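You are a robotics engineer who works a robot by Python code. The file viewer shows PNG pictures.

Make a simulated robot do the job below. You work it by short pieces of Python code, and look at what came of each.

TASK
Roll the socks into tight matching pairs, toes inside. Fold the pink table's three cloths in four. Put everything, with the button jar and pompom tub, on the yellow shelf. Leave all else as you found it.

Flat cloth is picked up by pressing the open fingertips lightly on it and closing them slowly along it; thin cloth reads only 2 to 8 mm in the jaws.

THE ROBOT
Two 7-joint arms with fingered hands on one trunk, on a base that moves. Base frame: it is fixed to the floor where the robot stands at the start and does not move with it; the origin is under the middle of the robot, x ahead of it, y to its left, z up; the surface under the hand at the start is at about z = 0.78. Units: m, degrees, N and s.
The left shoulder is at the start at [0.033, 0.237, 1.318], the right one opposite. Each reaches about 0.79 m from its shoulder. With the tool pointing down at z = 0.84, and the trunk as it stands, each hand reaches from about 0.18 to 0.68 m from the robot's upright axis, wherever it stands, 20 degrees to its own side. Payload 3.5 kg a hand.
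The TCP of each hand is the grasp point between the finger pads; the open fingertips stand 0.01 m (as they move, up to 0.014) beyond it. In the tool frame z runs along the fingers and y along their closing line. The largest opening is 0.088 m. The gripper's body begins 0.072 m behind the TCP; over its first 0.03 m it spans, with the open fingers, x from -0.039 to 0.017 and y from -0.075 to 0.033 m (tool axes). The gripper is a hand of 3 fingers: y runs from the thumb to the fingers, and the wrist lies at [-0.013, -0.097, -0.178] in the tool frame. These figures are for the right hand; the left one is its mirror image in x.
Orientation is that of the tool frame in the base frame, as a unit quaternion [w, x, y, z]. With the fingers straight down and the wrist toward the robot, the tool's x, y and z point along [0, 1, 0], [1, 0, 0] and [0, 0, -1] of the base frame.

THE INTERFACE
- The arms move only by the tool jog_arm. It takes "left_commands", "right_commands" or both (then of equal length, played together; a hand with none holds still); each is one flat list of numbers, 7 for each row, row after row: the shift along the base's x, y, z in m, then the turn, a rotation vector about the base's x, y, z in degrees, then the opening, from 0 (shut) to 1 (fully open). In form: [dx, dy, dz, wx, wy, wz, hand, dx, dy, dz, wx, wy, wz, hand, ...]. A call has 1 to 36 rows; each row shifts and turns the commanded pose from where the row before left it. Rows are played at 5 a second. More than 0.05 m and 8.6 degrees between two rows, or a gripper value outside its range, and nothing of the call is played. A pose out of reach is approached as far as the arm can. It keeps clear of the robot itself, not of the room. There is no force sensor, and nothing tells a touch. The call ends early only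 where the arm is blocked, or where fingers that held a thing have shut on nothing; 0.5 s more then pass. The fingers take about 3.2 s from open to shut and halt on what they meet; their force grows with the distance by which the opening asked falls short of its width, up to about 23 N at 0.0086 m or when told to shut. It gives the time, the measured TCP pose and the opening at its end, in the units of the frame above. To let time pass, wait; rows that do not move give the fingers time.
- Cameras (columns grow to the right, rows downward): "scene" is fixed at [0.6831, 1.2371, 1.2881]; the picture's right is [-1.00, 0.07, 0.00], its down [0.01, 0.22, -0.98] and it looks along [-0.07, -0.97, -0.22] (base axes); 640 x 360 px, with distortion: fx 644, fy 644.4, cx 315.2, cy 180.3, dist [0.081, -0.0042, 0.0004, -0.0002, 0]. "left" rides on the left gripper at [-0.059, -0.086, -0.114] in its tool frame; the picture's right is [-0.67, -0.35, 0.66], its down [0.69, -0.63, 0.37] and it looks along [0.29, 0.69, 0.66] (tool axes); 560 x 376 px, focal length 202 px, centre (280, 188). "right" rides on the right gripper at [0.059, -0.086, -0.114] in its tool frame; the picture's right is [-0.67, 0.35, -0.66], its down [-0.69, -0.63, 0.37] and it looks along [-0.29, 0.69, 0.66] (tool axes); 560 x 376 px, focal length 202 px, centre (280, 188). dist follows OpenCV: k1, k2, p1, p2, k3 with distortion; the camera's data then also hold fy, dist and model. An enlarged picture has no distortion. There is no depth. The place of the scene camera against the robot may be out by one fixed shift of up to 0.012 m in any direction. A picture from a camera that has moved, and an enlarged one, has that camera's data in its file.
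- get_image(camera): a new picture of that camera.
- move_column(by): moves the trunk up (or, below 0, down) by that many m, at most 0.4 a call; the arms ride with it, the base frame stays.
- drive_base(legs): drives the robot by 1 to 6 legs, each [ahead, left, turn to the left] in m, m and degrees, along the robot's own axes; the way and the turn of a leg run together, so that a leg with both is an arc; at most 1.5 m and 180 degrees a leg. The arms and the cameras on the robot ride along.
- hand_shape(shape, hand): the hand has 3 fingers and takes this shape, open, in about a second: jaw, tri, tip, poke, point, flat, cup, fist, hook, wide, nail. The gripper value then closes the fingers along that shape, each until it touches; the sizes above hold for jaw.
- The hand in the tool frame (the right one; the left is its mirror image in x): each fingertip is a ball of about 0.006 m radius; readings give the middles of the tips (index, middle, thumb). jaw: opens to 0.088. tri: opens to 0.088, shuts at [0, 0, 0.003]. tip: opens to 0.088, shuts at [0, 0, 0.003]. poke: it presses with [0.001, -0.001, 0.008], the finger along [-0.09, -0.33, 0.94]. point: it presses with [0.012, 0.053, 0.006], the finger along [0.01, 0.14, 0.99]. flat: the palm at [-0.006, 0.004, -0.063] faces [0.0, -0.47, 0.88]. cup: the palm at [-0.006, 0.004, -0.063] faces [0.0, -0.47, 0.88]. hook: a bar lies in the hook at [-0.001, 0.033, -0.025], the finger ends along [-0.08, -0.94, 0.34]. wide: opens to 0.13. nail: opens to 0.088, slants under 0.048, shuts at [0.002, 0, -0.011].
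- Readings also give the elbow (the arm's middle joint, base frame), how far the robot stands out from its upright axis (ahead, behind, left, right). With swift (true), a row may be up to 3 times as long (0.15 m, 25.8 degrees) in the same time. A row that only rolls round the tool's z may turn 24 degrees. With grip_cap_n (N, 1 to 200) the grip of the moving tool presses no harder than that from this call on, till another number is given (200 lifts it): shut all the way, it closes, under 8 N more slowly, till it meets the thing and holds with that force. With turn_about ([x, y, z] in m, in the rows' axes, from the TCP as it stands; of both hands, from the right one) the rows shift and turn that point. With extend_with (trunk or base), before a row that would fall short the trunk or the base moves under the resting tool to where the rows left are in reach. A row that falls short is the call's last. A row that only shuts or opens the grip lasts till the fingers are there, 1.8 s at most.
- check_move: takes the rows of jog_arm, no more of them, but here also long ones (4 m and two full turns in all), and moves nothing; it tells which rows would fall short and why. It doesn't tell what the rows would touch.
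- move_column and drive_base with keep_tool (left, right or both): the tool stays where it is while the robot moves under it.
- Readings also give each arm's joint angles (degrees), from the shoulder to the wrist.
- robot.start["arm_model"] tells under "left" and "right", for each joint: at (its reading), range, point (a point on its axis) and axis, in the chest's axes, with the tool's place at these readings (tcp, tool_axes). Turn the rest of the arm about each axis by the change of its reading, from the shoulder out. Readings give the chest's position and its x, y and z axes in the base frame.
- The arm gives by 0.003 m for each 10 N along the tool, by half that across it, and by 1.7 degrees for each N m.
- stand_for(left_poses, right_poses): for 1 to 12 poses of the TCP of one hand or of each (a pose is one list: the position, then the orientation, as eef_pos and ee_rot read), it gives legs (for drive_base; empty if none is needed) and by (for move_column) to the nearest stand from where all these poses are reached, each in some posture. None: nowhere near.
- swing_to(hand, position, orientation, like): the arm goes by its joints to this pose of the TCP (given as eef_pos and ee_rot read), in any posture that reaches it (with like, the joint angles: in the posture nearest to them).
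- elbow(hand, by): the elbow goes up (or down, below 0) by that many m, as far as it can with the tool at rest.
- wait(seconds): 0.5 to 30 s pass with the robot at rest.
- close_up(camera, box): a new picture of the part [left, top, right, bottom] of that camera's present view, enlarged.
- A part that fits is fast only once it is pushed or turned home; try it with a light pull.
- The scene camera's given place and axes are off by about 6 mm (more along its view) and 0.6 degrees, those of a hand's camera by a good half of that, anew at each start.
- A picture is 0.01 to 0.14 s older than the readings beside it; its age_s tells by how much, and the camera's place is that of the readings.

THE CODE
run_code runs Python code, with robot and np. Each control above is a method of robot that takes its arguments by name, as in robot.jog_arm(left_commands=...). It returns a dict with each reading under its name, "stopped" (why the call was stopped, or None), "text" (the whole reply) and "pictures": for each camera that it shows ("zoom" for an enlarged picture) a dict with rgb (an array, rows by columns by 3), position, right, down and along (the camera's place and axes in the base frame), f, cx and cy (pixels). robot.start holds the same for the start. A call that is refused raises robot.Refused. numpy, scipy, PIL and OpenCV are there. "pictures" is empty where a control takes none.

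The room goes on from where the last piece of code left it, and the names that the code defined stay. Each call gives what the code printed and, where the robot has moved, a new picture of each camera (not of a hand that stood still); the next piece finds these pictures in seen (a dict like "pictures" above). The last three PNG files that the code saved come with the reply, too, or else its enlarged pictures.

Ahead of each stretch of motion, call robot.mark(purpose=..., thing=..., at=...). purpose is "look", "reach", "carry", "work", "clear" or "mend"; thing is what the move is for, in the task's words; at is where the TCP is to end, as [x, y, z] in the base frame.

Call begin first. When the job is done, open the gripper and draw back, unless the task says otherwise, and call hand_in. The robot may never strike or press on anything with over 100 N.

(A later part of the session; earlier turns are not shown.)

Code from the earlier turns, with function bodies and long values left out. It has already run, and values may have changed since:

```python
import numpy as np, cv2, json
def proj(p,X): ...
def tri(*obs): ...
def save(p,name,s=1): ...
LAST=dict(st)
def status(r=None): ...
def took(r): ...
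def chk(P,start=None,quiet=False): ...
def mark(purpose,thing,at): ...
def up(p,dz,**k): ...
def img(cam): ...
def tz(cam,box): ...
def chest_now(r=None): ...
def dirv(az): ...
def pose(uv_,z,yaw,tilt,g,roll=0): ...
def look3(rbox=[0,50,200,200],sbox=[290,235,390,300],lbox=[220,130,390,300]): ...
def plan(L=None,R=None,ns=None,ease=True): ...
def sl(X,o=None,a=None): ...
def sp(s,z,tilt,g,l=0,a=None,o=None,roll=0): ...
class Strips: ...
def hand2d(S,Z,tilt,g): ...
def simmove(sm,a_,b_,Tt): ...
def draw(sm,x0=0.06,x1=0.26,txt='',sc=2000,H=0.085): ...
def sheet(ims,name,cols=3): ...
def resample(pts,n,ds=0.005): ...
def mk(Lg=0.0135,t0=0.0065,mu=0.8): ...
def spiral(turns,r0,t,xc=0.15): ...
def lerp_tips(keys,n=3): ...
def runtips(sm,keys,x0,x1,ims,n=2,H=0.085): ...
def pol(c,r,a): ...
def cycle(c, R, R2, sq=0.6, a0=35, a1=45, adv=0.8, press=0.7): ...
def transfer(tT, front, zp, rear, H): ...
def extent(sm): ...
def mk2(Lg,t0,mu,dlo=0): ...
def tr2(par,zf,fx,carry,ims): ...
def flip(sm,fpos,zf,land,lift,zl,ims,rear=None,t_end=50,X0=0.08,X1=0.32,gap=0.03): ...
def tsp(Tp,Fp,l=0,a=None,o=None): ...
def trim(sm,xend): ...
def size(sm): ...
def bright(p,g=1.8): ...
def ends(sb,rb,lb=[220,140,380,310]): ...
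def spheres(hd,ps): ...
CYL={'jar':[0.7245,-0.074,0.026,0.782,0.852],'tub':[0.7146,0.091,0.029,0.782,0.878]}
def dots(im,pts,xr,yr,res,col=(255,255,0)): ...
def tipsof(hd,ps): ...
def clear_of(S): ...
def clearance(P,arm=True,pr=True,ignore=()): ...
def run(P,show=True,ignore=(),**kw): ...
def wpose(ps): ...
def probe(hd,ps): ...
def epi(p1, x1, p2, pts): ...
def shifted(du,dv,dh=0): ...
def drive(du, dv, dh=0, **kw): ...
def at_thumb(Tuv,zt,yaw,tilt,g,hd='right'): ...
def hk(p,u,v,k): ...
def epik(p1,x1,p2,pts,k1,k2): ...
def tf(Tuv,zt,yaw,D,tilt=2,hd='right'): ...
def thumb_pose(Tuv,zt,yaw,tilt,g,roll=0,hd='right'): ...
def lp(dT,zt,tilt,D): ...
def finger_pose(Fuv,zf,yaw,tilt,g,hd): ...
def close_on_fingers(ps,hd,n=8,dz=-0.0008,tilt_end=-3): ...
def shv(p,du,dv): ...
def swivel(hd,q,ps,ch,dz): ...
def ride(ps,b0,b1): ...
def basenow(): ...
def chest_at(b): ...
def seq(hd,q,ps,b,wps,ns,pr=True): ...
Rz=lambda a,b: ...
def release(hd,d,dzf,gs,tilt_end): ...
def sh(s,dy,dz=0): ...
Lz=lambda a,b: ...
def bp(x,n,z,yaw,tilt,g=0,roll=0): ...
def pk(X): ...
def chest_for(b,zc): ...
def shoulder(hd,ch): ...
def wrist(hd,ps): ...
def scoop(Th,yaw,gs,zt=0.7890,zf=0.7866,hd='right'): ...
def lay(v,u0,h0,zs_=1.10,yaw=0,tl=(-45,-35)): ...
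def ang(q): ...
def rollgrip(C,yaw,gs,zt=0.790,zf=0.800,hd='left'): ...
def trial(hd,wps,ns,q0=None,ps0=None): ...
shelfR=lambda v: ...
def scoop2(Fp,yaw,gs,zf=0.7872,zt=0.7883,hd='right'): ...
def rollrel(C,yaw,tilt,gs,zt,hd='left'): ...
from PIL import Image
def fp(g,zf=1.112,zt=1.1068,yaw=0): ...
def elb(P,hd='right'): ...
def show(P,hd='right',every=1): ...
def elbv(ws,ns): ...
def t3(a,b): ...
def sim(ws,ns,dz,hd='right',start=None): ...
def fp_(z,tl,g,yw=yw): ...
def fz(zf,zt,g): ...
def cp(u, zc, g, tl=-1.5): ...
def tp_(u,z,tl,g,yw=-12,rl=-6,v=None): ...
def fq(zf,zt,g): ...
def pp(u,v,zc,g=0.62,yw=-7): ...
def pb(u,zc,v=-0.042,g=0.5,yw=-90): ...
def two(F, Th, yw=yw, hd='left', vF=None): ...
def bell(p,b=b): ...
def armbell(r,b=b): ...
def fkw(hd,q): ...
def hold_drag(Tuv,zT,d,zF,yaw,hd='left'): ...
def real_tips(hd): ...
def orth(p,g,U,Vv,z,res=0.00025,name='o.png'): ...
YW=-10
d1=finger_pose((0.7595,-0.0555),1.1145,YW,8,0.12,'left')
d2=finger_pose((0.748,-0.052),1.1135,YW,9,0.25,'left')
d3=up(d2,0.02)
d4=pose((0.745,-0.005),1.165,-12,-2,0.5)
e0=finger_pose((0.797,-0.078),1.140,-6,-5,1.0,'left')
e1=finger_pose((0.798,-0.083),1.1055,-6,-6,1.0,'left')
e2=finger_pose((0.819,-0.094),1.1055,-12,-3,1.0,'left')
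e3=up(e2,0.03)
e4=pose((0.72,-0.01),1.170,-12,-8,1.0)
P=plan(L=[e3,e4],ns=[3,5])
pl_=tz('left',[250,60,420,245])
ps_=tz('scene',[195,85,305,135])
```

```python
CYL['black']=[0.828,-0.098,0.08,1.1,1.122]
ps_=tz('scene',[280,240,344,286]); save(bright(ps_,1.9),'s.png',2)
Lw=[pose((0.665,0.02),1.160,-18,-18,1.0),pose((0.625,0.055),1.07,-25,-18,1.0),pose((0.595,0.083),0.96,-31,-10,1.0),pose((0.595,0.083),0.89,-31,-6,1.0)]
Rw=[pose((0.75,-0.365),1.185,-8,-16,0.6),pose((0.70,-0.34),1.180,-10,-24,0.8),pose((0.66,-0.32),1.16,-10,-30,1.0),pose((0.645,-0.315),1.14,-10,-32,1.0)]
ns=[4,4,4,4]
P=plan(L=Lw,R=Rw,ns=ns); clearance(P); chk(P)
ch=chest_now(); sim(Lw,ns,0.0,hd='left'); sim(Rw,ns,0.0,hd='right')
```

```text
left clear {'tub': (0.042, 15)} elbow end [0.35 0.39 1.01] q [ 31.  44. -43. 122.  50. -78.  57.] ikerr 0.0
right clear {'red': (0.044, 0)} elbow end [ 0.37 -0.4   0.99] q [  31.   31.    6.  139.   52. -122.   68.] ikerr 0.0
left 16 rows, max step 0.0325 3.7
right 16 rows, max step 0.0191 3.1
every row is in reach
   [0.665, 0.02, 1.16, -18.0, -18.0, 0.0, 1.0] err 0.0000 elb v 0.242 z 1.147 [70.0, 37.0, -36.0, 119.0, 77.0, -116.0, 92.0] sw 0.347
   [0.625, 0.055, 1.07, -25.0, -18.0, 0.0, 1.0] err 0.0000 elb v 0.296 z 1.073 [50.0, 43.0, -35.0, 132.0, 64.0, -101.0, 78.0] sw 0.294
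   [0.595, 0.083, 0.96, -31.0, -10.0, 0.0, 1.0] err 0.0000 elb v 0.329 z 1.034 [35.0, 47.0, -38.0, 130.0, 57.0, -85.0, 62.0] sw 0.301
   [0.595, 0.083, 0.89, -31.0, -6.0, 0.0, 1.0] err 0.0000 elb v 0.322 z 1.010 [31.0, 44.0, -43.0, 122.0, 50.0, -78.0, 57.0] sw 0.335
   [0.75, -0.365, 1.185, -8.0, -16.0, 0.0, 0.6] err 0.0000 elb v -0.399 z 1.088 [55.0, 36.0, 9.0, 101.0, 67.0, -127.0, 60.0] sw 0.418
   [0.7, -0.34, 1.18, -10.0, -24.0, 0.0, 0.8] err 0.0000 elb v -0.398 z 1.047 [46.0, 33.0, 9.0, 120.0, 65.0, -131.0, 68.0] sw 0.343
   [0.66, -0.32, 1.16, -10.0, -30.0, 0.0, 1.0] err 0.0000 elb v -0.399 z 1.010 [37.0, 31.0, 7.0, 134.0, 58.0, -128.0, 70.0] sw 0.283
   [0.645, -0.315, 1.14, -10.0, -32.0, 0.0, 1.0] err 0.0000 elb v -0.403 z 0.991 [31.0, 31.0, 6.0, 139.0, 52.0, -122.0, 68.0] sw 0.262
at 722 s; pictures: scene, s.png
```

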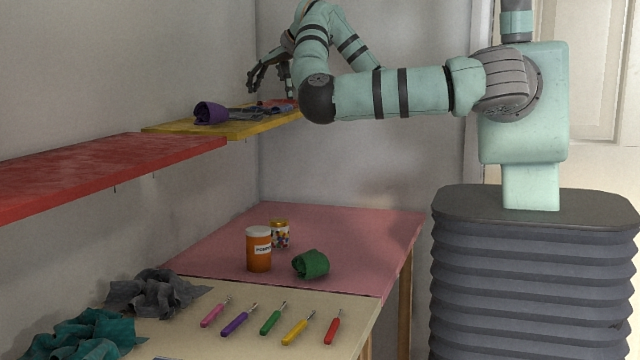

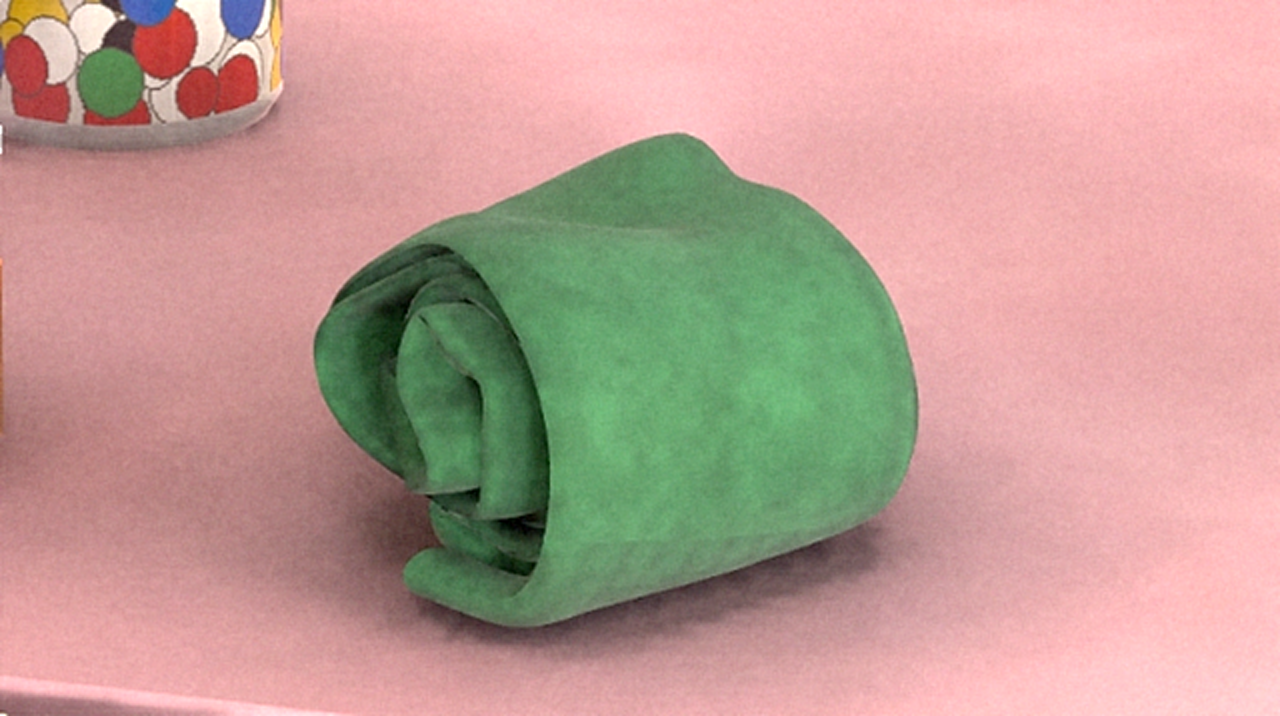

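```python
Lw=[pose((0.665,0.02),1.160,-18,-18,1.0),pose((0.625,0.055),1.07,-25,-18,1.0),pose((0.595,0.083),0.96,-31,-10,1.0),pose((0.595,0.083),0.885,-31,-6,1.0)]
P=plan(L=Lw,ns=[4,4,4,4])
mark('reach','green sock roll',pose((0.60,0.08),0.798,-31,-6,1.0))
run(P)
pl_=img('left'); save(bright(pl_,1.8),'l.png',2)
orth(pl_,1.8,(0.50,0.78),(-0.12,0.18),0.808,res=0.0004)
ps_=tz('scene',[235,205,345,290]); save(bright(ps_,1.7),'s.png',2)
```

```text
t 726.4 base [ 0.1632 -0.0294] 0.0 chest [ 0.1621 -0.0248  1.2073] trunk [-0.284, 0.171]
  left [0.592  0.0833 0.8864] [-31.   -6.   -0.3] err mm [-3.   0.3  1.4] gap 0.0815 elbow [0.351 0.398 1.013] q [30.3, 44.5, -43.6, 122.8, 49.3, -77.5, 57.1]
  right [ 0.8016 -0.3965  1.18  ] [-6.  -6.   0.1] err mm [-2.2  1.   1.4] gap 0.0359 elbow [ 0.48  -0.394  1.145] q [66.3, 38.3, 7.2, 74.6, 66.3, -120.8, 47.3]
at 728 s; pictures: scene, left, l.png, o.png, s.png
```

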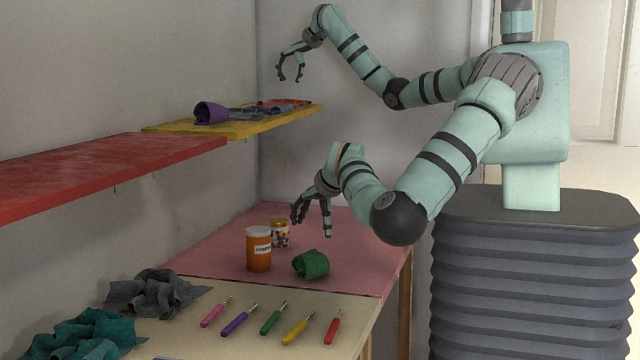

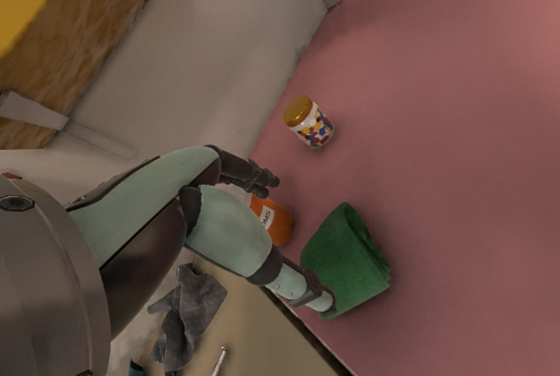

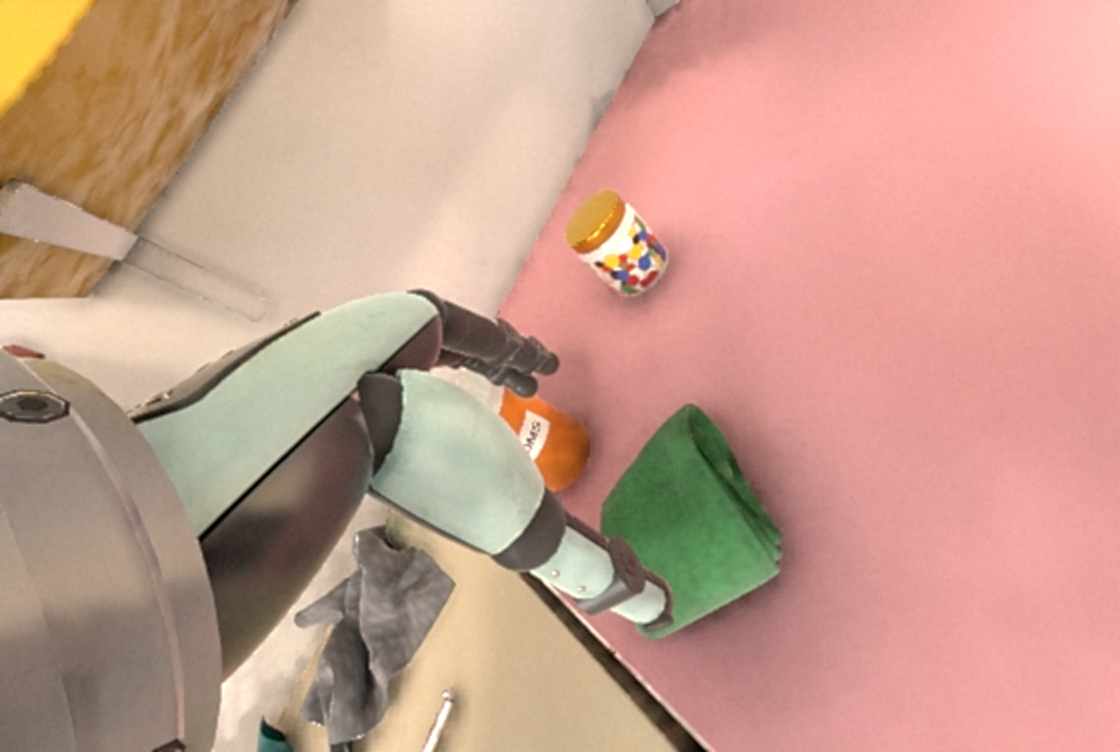

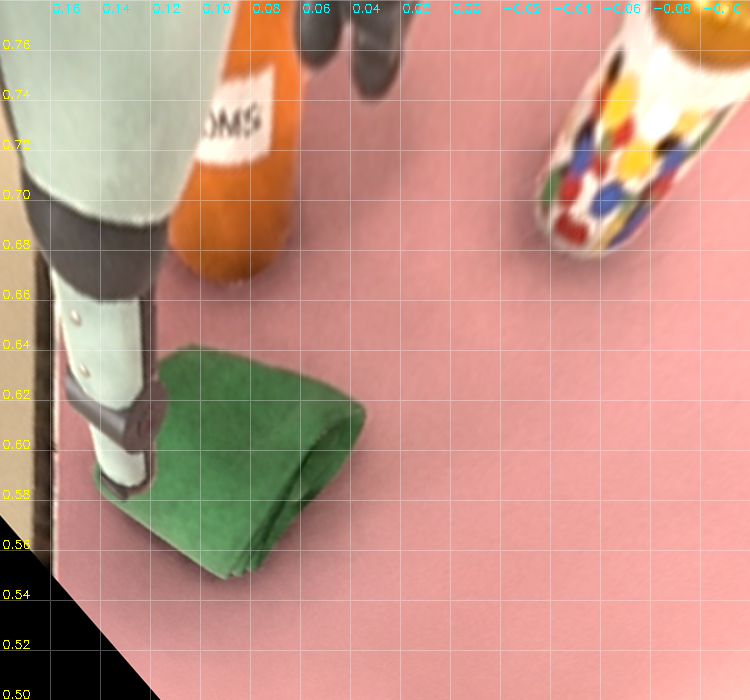

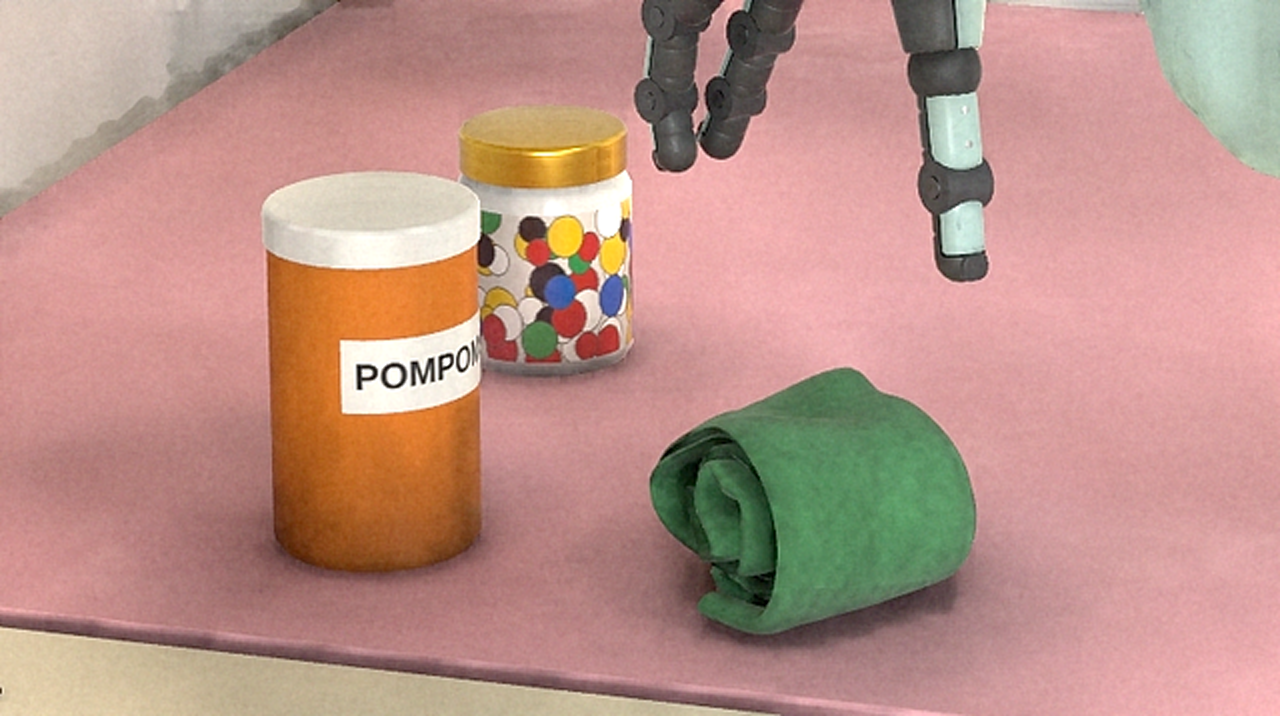

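```python
from PIL import ImageDraw
def overlay(p,pts_list,name,g=1.8,k=2):
    b=bright(p,g); b=b if isinstance(b,np.ndarray) else b['rgb']
    im=Image.fromarray(b).resize((b.shape[1]*k,b.shape[0]*k),Image.BICUBIC); d=ImageDraw.Draw(im)
    for pts,col in pts_list:
        uv=proj(p,np.array(pts))*k
        d.line([tuple(x) for x in uv],fill=col,width=1)
    im.save(name)
def rollmodel(C,az,a,bz,hl,zc):
    ax=np.array([np.cos(np.radians(az)),np.sin(np.radians(az)),0]); n=np.array([ax[1],-ax[0],0]); c=np.array([C[0],C[1],zc]); out=[]
    for s in (-hl,0,hl):
        out.append(([c+s*ax+a*np.cos(t)*n+bz*np.sin(t)*np.array([0,0,1]) for t in np.linspace(0,2*np.pi,40)],(255,255,0) if s else (255,0,0)))
    return out
M=rollmodel((0.598,0.090),58,0.031,0.027,0.033,0.809)
pl_=tz('left',[280,180,420,340]); ps_=tz('scene',[280,240,344,286])
overlay(pl_,M,'l.png'); overlay(ps_,M,'s.png')
print(LAST['left_fingertips'])
```

```text
[[-0.0047, 0.0489, 0.0016], [0.0105, 0.0507, 0.0029], [-0.0001, -0.0497, 0.0011]]
at 730 s; pictures: l.png, s.png
```

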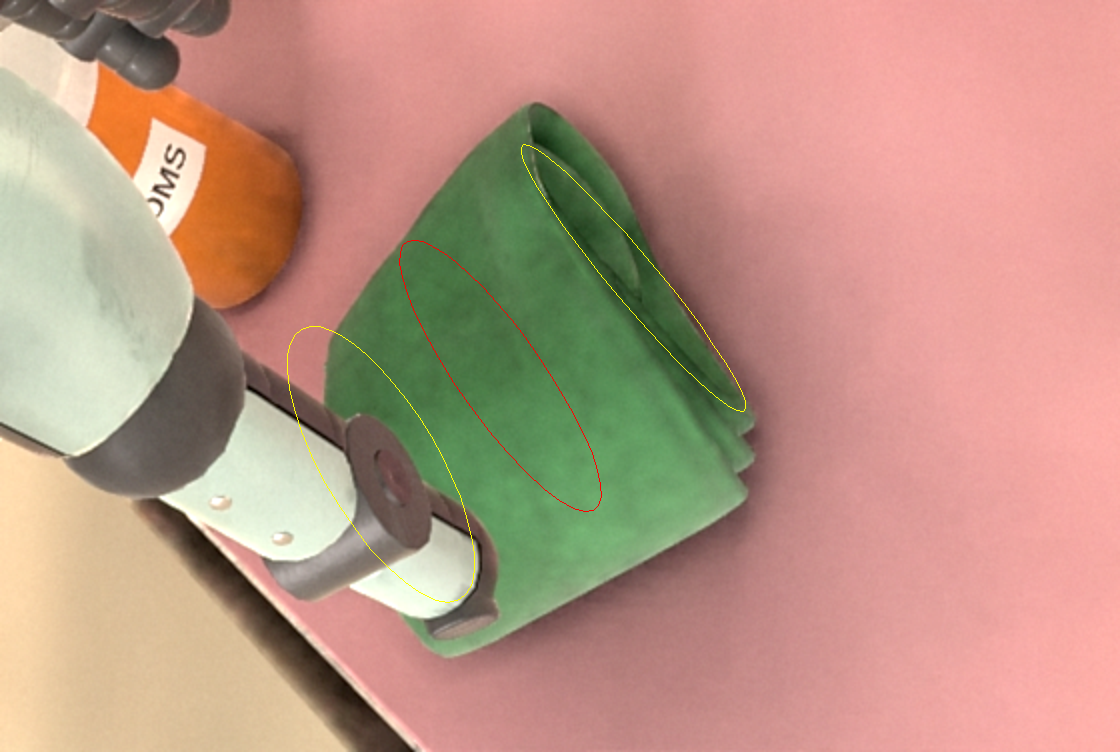

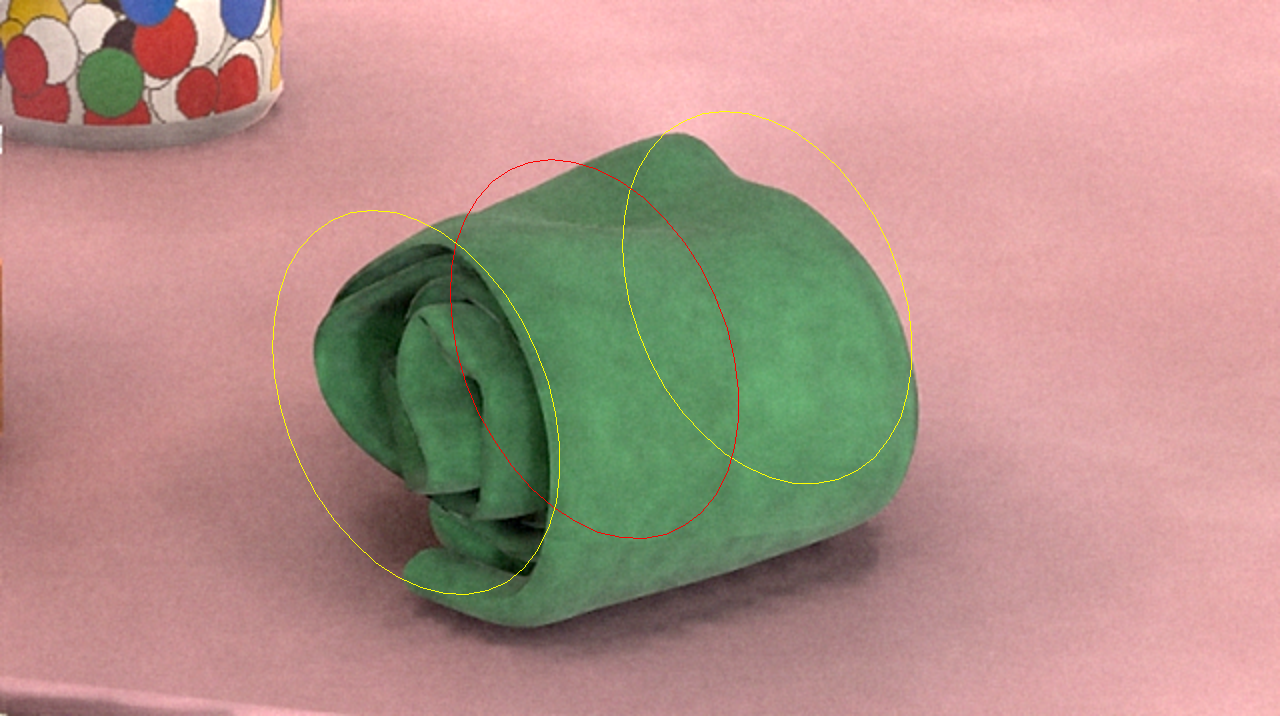

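```python
C=(0.597,0.093); YW=-33
gs=rollgrip(C,YW,np.linspace(1,0.32,11))
print(np.round(gs[0],4),np.round(gs[-1],4))
P=plan(L=[up(gs[0],0.05),gs[0]],ns=[3,5]); clearance(P,ignore=('green',))
mark('reach','green sock roll',gs[0])
run(P,ignore=('green','table(f)'))
pl_=tz('left',[220,100,420,340]); save(bright(pl_,1.8),'l.png',2)
ps_=tz('scene',[270,225,354,290]); save(bright(ps_,1.7),'s.png',2)
```

```text
[  0.597    0.093    0.7975 -33.      -6.3153   0.       1.    ] [  0.597    0.093    0.7974 -33.     -15.8967   0.       0.32  ]
left clear {'tub': (0.031, 7), 'green': (-0.011, 5), 'table(body)': (0.042, 7)} elbow end [0.33 0.39 0.99] q [ 25.  41. -48. 109.  38. -58.  45.] ikerr 0.0
t 731.6 base [ 0.1632 -0.0294] 0.0 chest [ 0.162  -0.0248  1.2072] trunk [-0.284, 0.171]
  left [0.5938 0.0934 0.799 ] [-32.9  -6.2   0. ] err mm [-3.2  0.4  1.5] gap 0.0815 elbow [0.322 0.391 0.989] q [24.1, 41.9, -47.5, 110.5, 37.9, -59.1, 45.5]
  right [ 0.8016 -0.3965  1.1801] [-6.  -6.   0.1] err mm [-2.2  1.   1.5] gap 0.0359 elbow [ 0.48  -0.394  1.145] q [66.3, 38.3, 7.2, 74.6, 66.3, -120.8, 47.3]
at 732 s; pictures: scene, left, l.png, s.png
```

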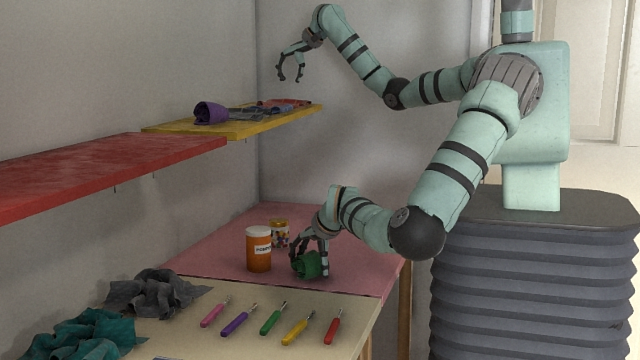

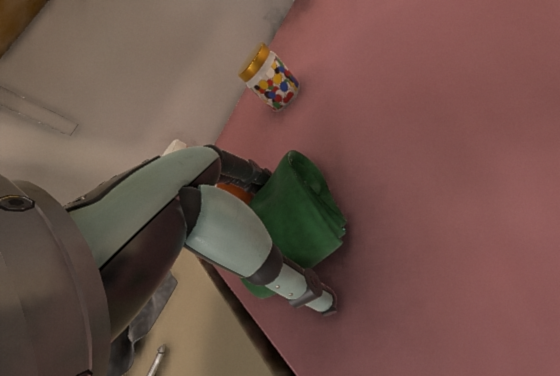

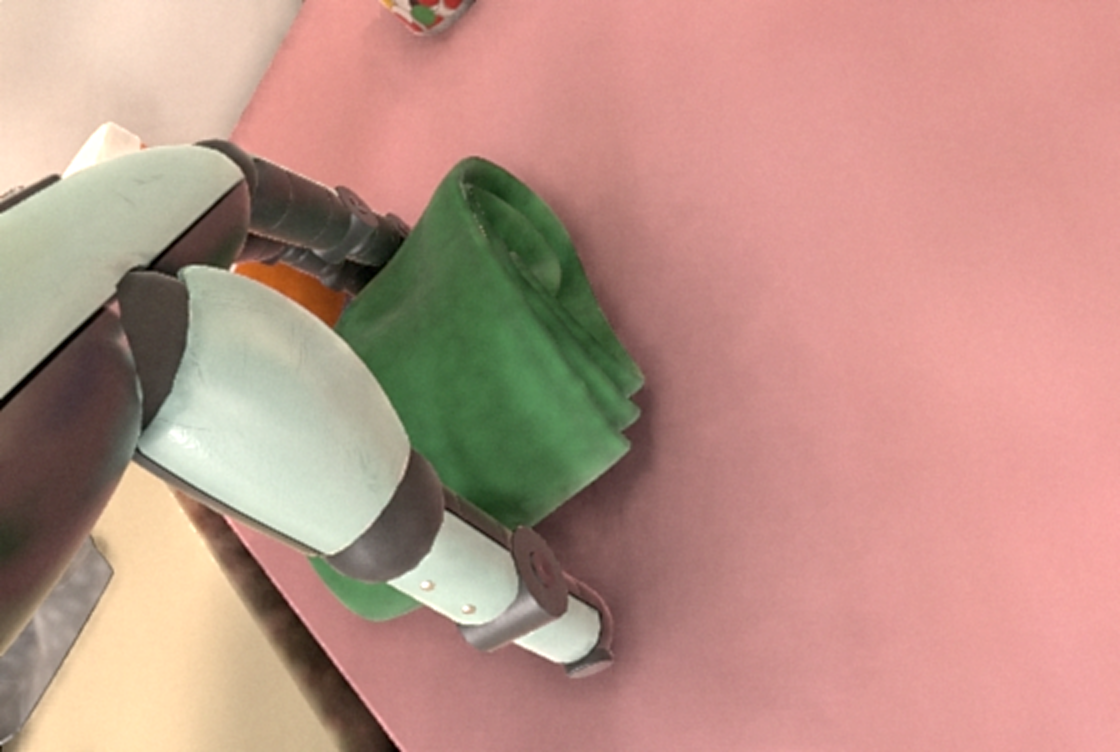

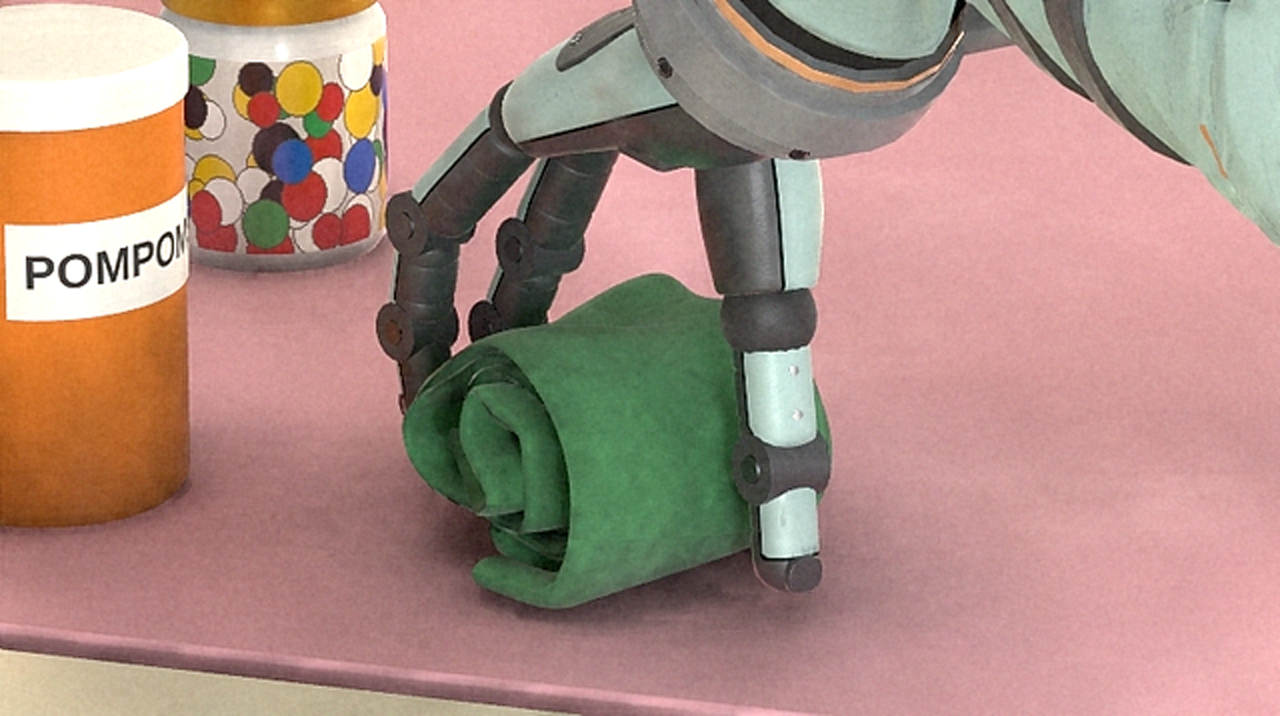

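```python
ws=gs[1:]+[up(gs[-1],0.006,g=0.26),up(gs[-1],0.04,g=0.22,tilt=-18)]
P=plan(L=ws,ns=[1]*10+[2,4],ease=False)
mark('reach','green sock roll',gs[-1])
try: run(P,ignore=('green','table(f)'),grip_cap_n=8)
except Exception as e: print('EXC',e); status()
pl_=tz('left',[220,100,420,340]); save(bright(pl_,1.8),'l.png',2)
ps_=tz('scene',[270,215,354,280]); save(bright(ps_,1.7),'s.png',2)
```

```text
t 736.2 base [ 0.1632 -0.0294] 0.0 chest [ 0.1618 -0.0248  1.2073] trunk [-0.284, 0.171]
  left [0.594  0.0933 0.8389] [-32.9 -17.8   0. ] err mm [-3.   0.3  1.5] gap 0.0175 elbow [0.292 0.404 0.986] q [17.6, 43.8, -42.3, 117.6, 28.1, -50.3, 44.8]
  right [ 0.8014 -0.3965  1.1801] [-6.  -6.   0.1] err mm [-2.3  1.1  1.5] gap 0.0359 elbow [ 0.48  -0.394  1.145] q [66.3, 38.3, 7.2, 74.6, 66.2, -120.8, 47.3]
at 736 s; pictures: scene, left, l.png, s.png
```

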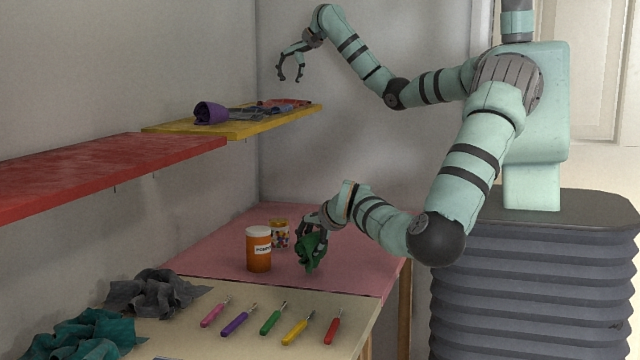

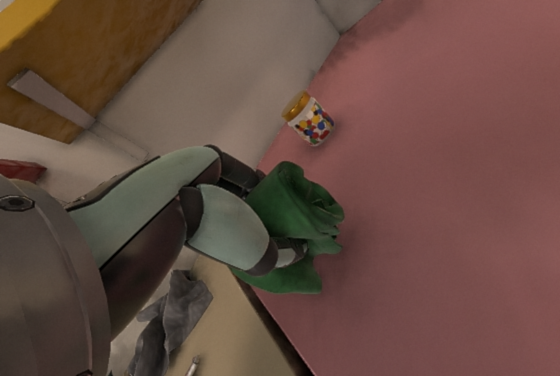

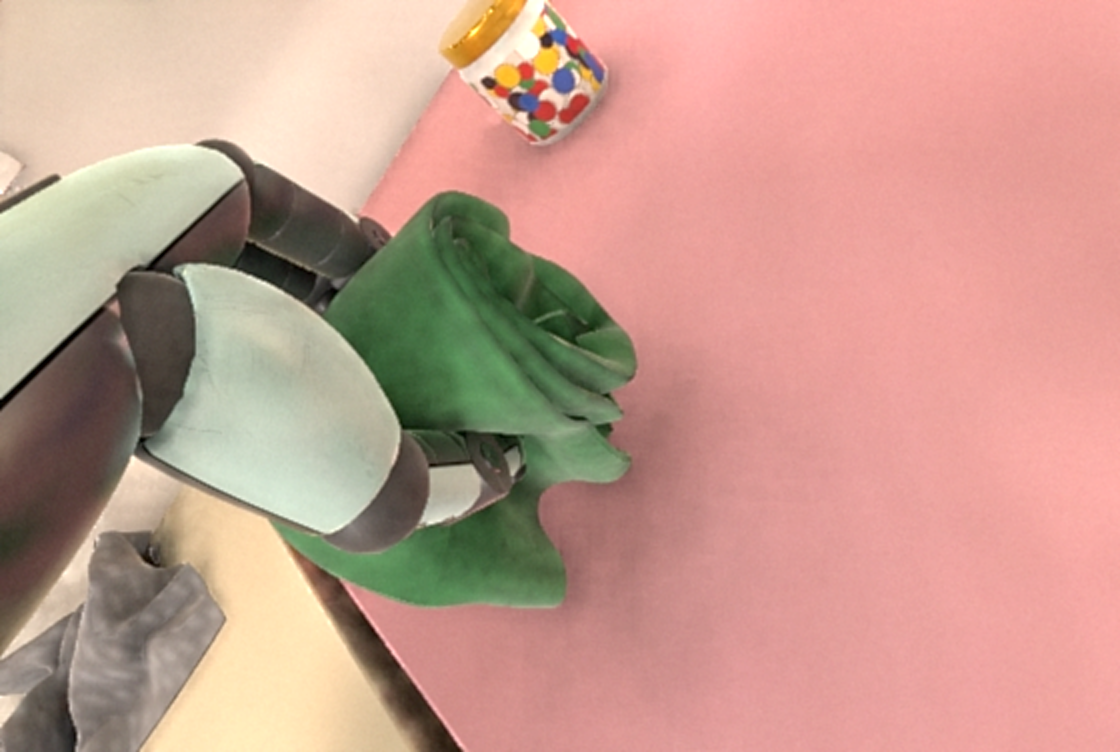

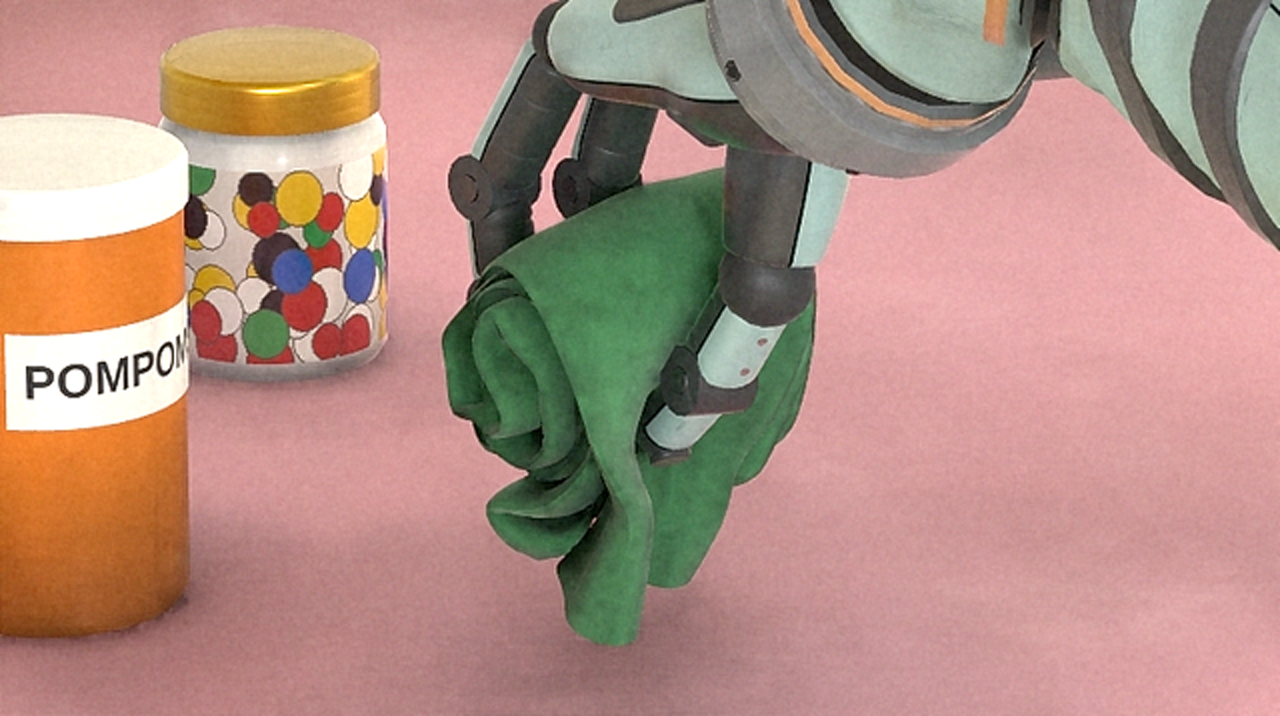

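```python
CYL.pop('green',None)
G=0.2
Lw=[pose((0.615,0.095),0.96,-24,-21,G),pose((0.645,0.097),1.09,-14,-24,G),pose((0.675,0.098),1.160,-8,-24,G),pose((0.745,0.098),1.168,-3,-22,G)]
ns=[5,5,4,5]
P=plan(L=Lw,ns=ns); clearance(P); chk(P)
ch=chest_now(); sim(Lw,ns,0.0,hd='left')
```

```text
left clear {} elbow end [0.48 0.31 1.11] q [  63.   32.  -24.  108.   61. -117.   81.] ikerr 0.0
left 19 rows, max step 0.03 2.3
every row is in reach
   [0.615, 0.095, 0.96, -24.0, -21.0, 0.0, 0.2] err 0.0000 elb v 0.327 z 0.996 [25.0, 42.0, -33.0, 130.0, 39.0, -78.0, 60.0] sw 0.299
   [0.645, 0.097, 1.09, -14.0, -24.0, 0.0, 0.2] err 0.0000 elb v 0.293 z 1.036 [43.0, 37.0, -25.0, 133.0, 57.0, -110.0, 79.0] sw 0.287
   [0.675, 0.098, 1.16, -8.0, -24.0, 0.0, 0.2] err 0.0000 elb v 0.270 z 1.084 [56.0, 35.0, -22.0, 126.0, 68.0, -125.0, 88.0] sw 0.320
   [0.745, 0.098, 1.168, -3.0, -22.0, 0.0, 0.2] err 0.0000 elb v 0.252 z 1.109 [63.0, 32.0, -24.0, 108.0, 61.0, -117.0, 81.0] sw 0.392
at 736 s; pictures: scene
```

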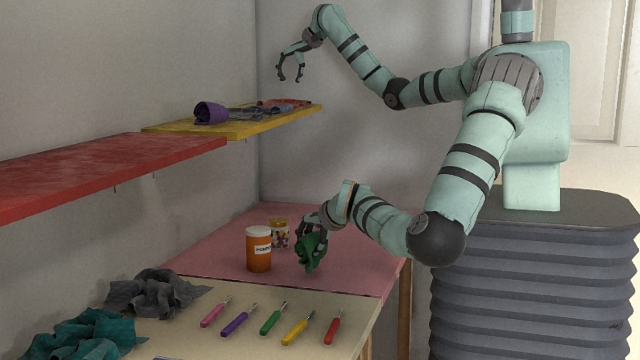

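```python
mark('carry','green sock roll',pose((0.79,0.095),1.118,0,-22,G))
try: run(P,grip_cap_n=8)
except Exception as e: print('EXC',e); status()
pl_=img('left'); save(bright(pl_,1.8),'l.png',2)
orth(pl_,1.8,(0.70,0.97),(-0.08,0.19),1.11,res=0.0003)
ps_=tz('scene',[165,60,285,145]); save(bright(ps_,1.7),'s.png',2)
```

```text
t 740.9 base [ 0.1632 -0.0294] 0.0 chest [ 0.1628 -0.0252  1.2073] trunk [-0.284, 0.171]
  left [0.7428 0.0979 1.1692] [ -3.1 -22.2   0. ] err mm [-2.2 -0.1  1.2] gap 0.0189 elbow [0.483 0.312 1.111] q [63.4, 32.9, -23.6, 109.4, 62.3, -117.7, 82.4]
  right [ 0.8017 -0.3969  1.1799] [-6.  -6.   0.1] err mm [-2.   0.6  1.3] gap 0.0359 elbow [ 0.48  -0.394  1.144] q [66.2, 38.3, 7.3, 74.8, 66.4, -121.0, 47.5]
at 742 s; pictures: scene, left, l.png, o.png, s.png
```

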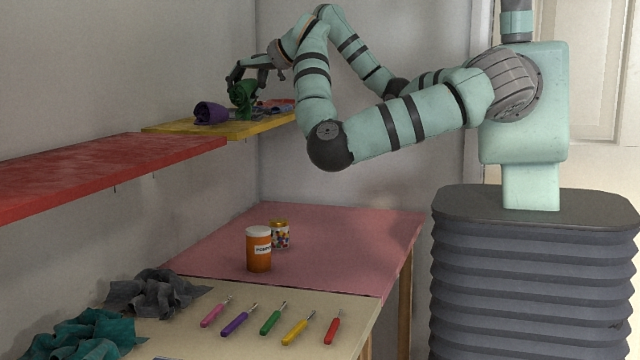

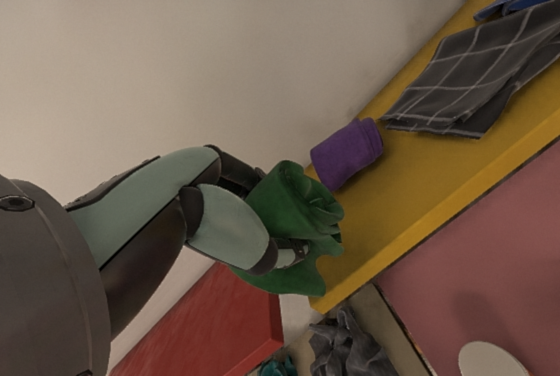

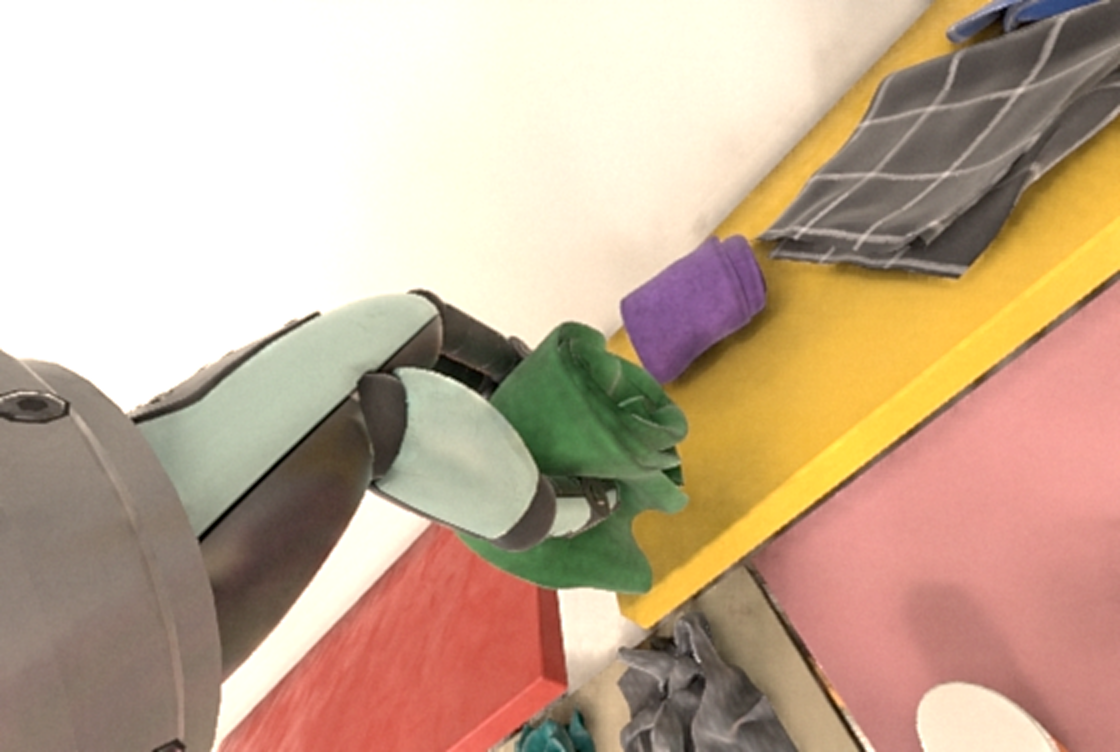

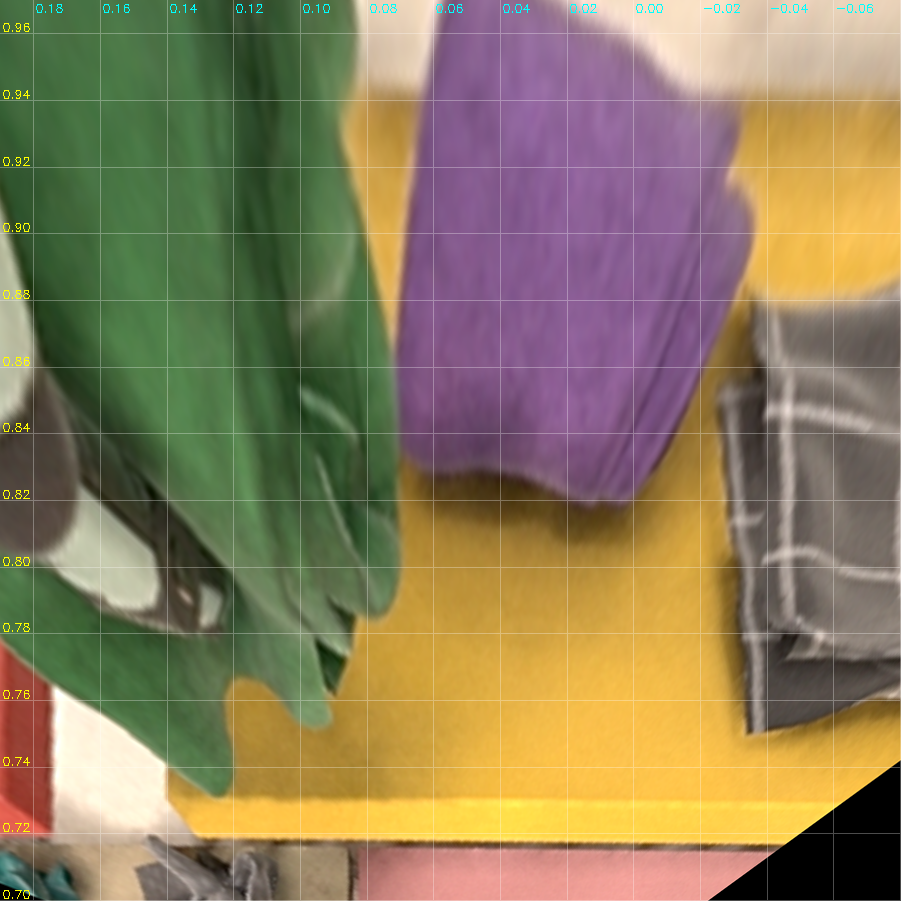

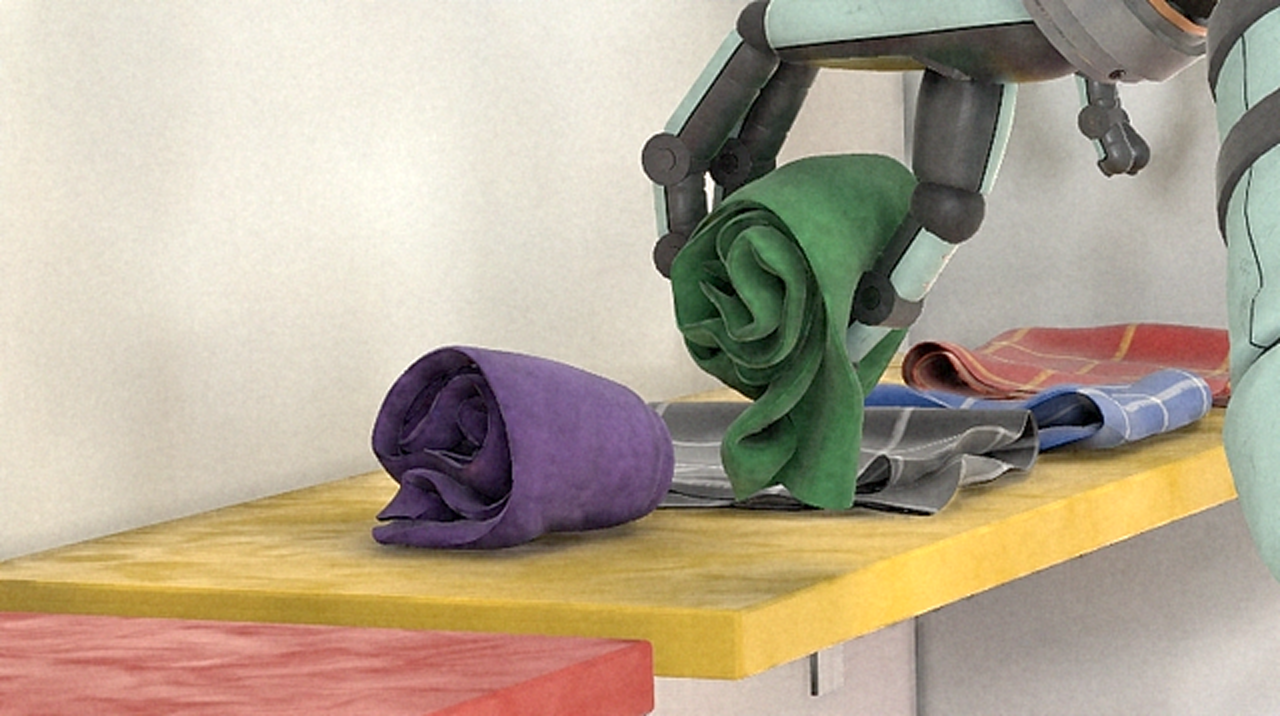

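```python
print('cuff left',tri(hk(ps_,845,507,2),hk(pl_,650,590,2)))
print('top right',tri(hk(ps_,880,157,2),hk(pl_,572,323,2)))
print('purple left top',tri(hk(ps_,470,348,2),hk(pl_,623,302,2)))
print('shelf corner',tri(hk(ps_,742,612,2),hk(pl_,620,612,2)))
Lw=[pose((0.790,0.096),1.164,-1,-22,G),pose((0.812,0.096),1.150,0,-22,G),pose((0.801,0.096),1.137,0,-22,G),pose((0.791,0.096),1.125,0,-22,G),pose((0.786,0.096),1.1165,0,-22,G)]
P=plan(L=Lw,ns=[3,3,3,2,3]); clearance(P); chk(P)
print(tipsof('left',Lw[-1]))
```

```text
cuff left (array([0.7204, 0.1164, 1.1231]), [0.0005, 0.0005])
top right (array([0.7306, 0.0631, 1.2079]), [0.0005, 0.0005])
purple left top (array([0.855 , 0.0499, 1.1547]), [0.0007, 0.0007])
shelf corner (array([0.7376, 0.1459, 1.1008]), [0.0009, 0.0009])
left clear {'purple': (0.027, 5), 'shelf': (0.034, 13), 'shelf(f)': (0.003, 13)} elbow end [0.48 0.3  1.09] q [  61.   31.  -29.   99.   49. -103.   78.] ikerr 0.0
left 14 rows, max step 0.0184 0.8
every row is in reach
[[0.8008 0.089  1.1193]
 [0.8008 0.107  1.1193]
 [0.773  0.096  1.1091]]
at 743 s; pictures: scene
```

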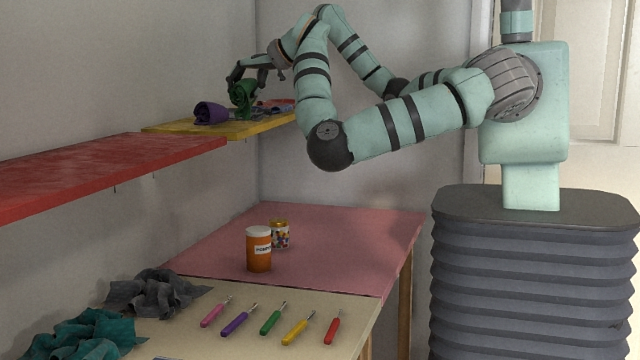

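```python
V0=0.098
Lw=[pose((0.795,V0),1.164,-1,-22,G),pose((0.818,V0),1.150,0,-22,G),pose((0.805,V0),1.138,0,-22,G),pose((0.794,V0),1.126,0,-22,G),pose((0.788,V0),1.1175,0,-22,G)]
P=plan(L=Lw,ns=[3,3,3,2,3])
try: run(P,grip_cap_n=8,ignore=('shelf(f)',))
except Exception as e: print('EXC',e); status()
pl_=tz('left',[200,90,420,340]); save(bright(pl_,1.8),'l.png',2)
ps_=tz('scene',[185,80,275,140]); save(bright(ps_,1.7),'s.png',2)
```

```text
t 746.5 base [ 0.1632 -0.0294] 0.0 chest [ 0.1628 -0.0252  1.2073] trunk [-0.284, 0.171]
  left [0.7857 0.0978 1.1188] [ -0.3 -22.5   0. ] err mm [-2.3 -0.2  1.3] gap 0.0154 elbow [0.478 0.305 1.094] q [60.9, 30.9, -27.9, 100.0, 49.2, -103.8, 76.9]
  right [ 0.8015 -0.397   1.18  ] [-6.  -6.   0.1] err mm [-2.2  0.6  1.4] gap 0.0359 elbow [ 0.48  -0.394  1.144] q [66.2, 38.3, 7.3, 74.9, 66.4, -121.0, 47.5]
at 746 s; pictures: scene, left, l.png, s.png
```

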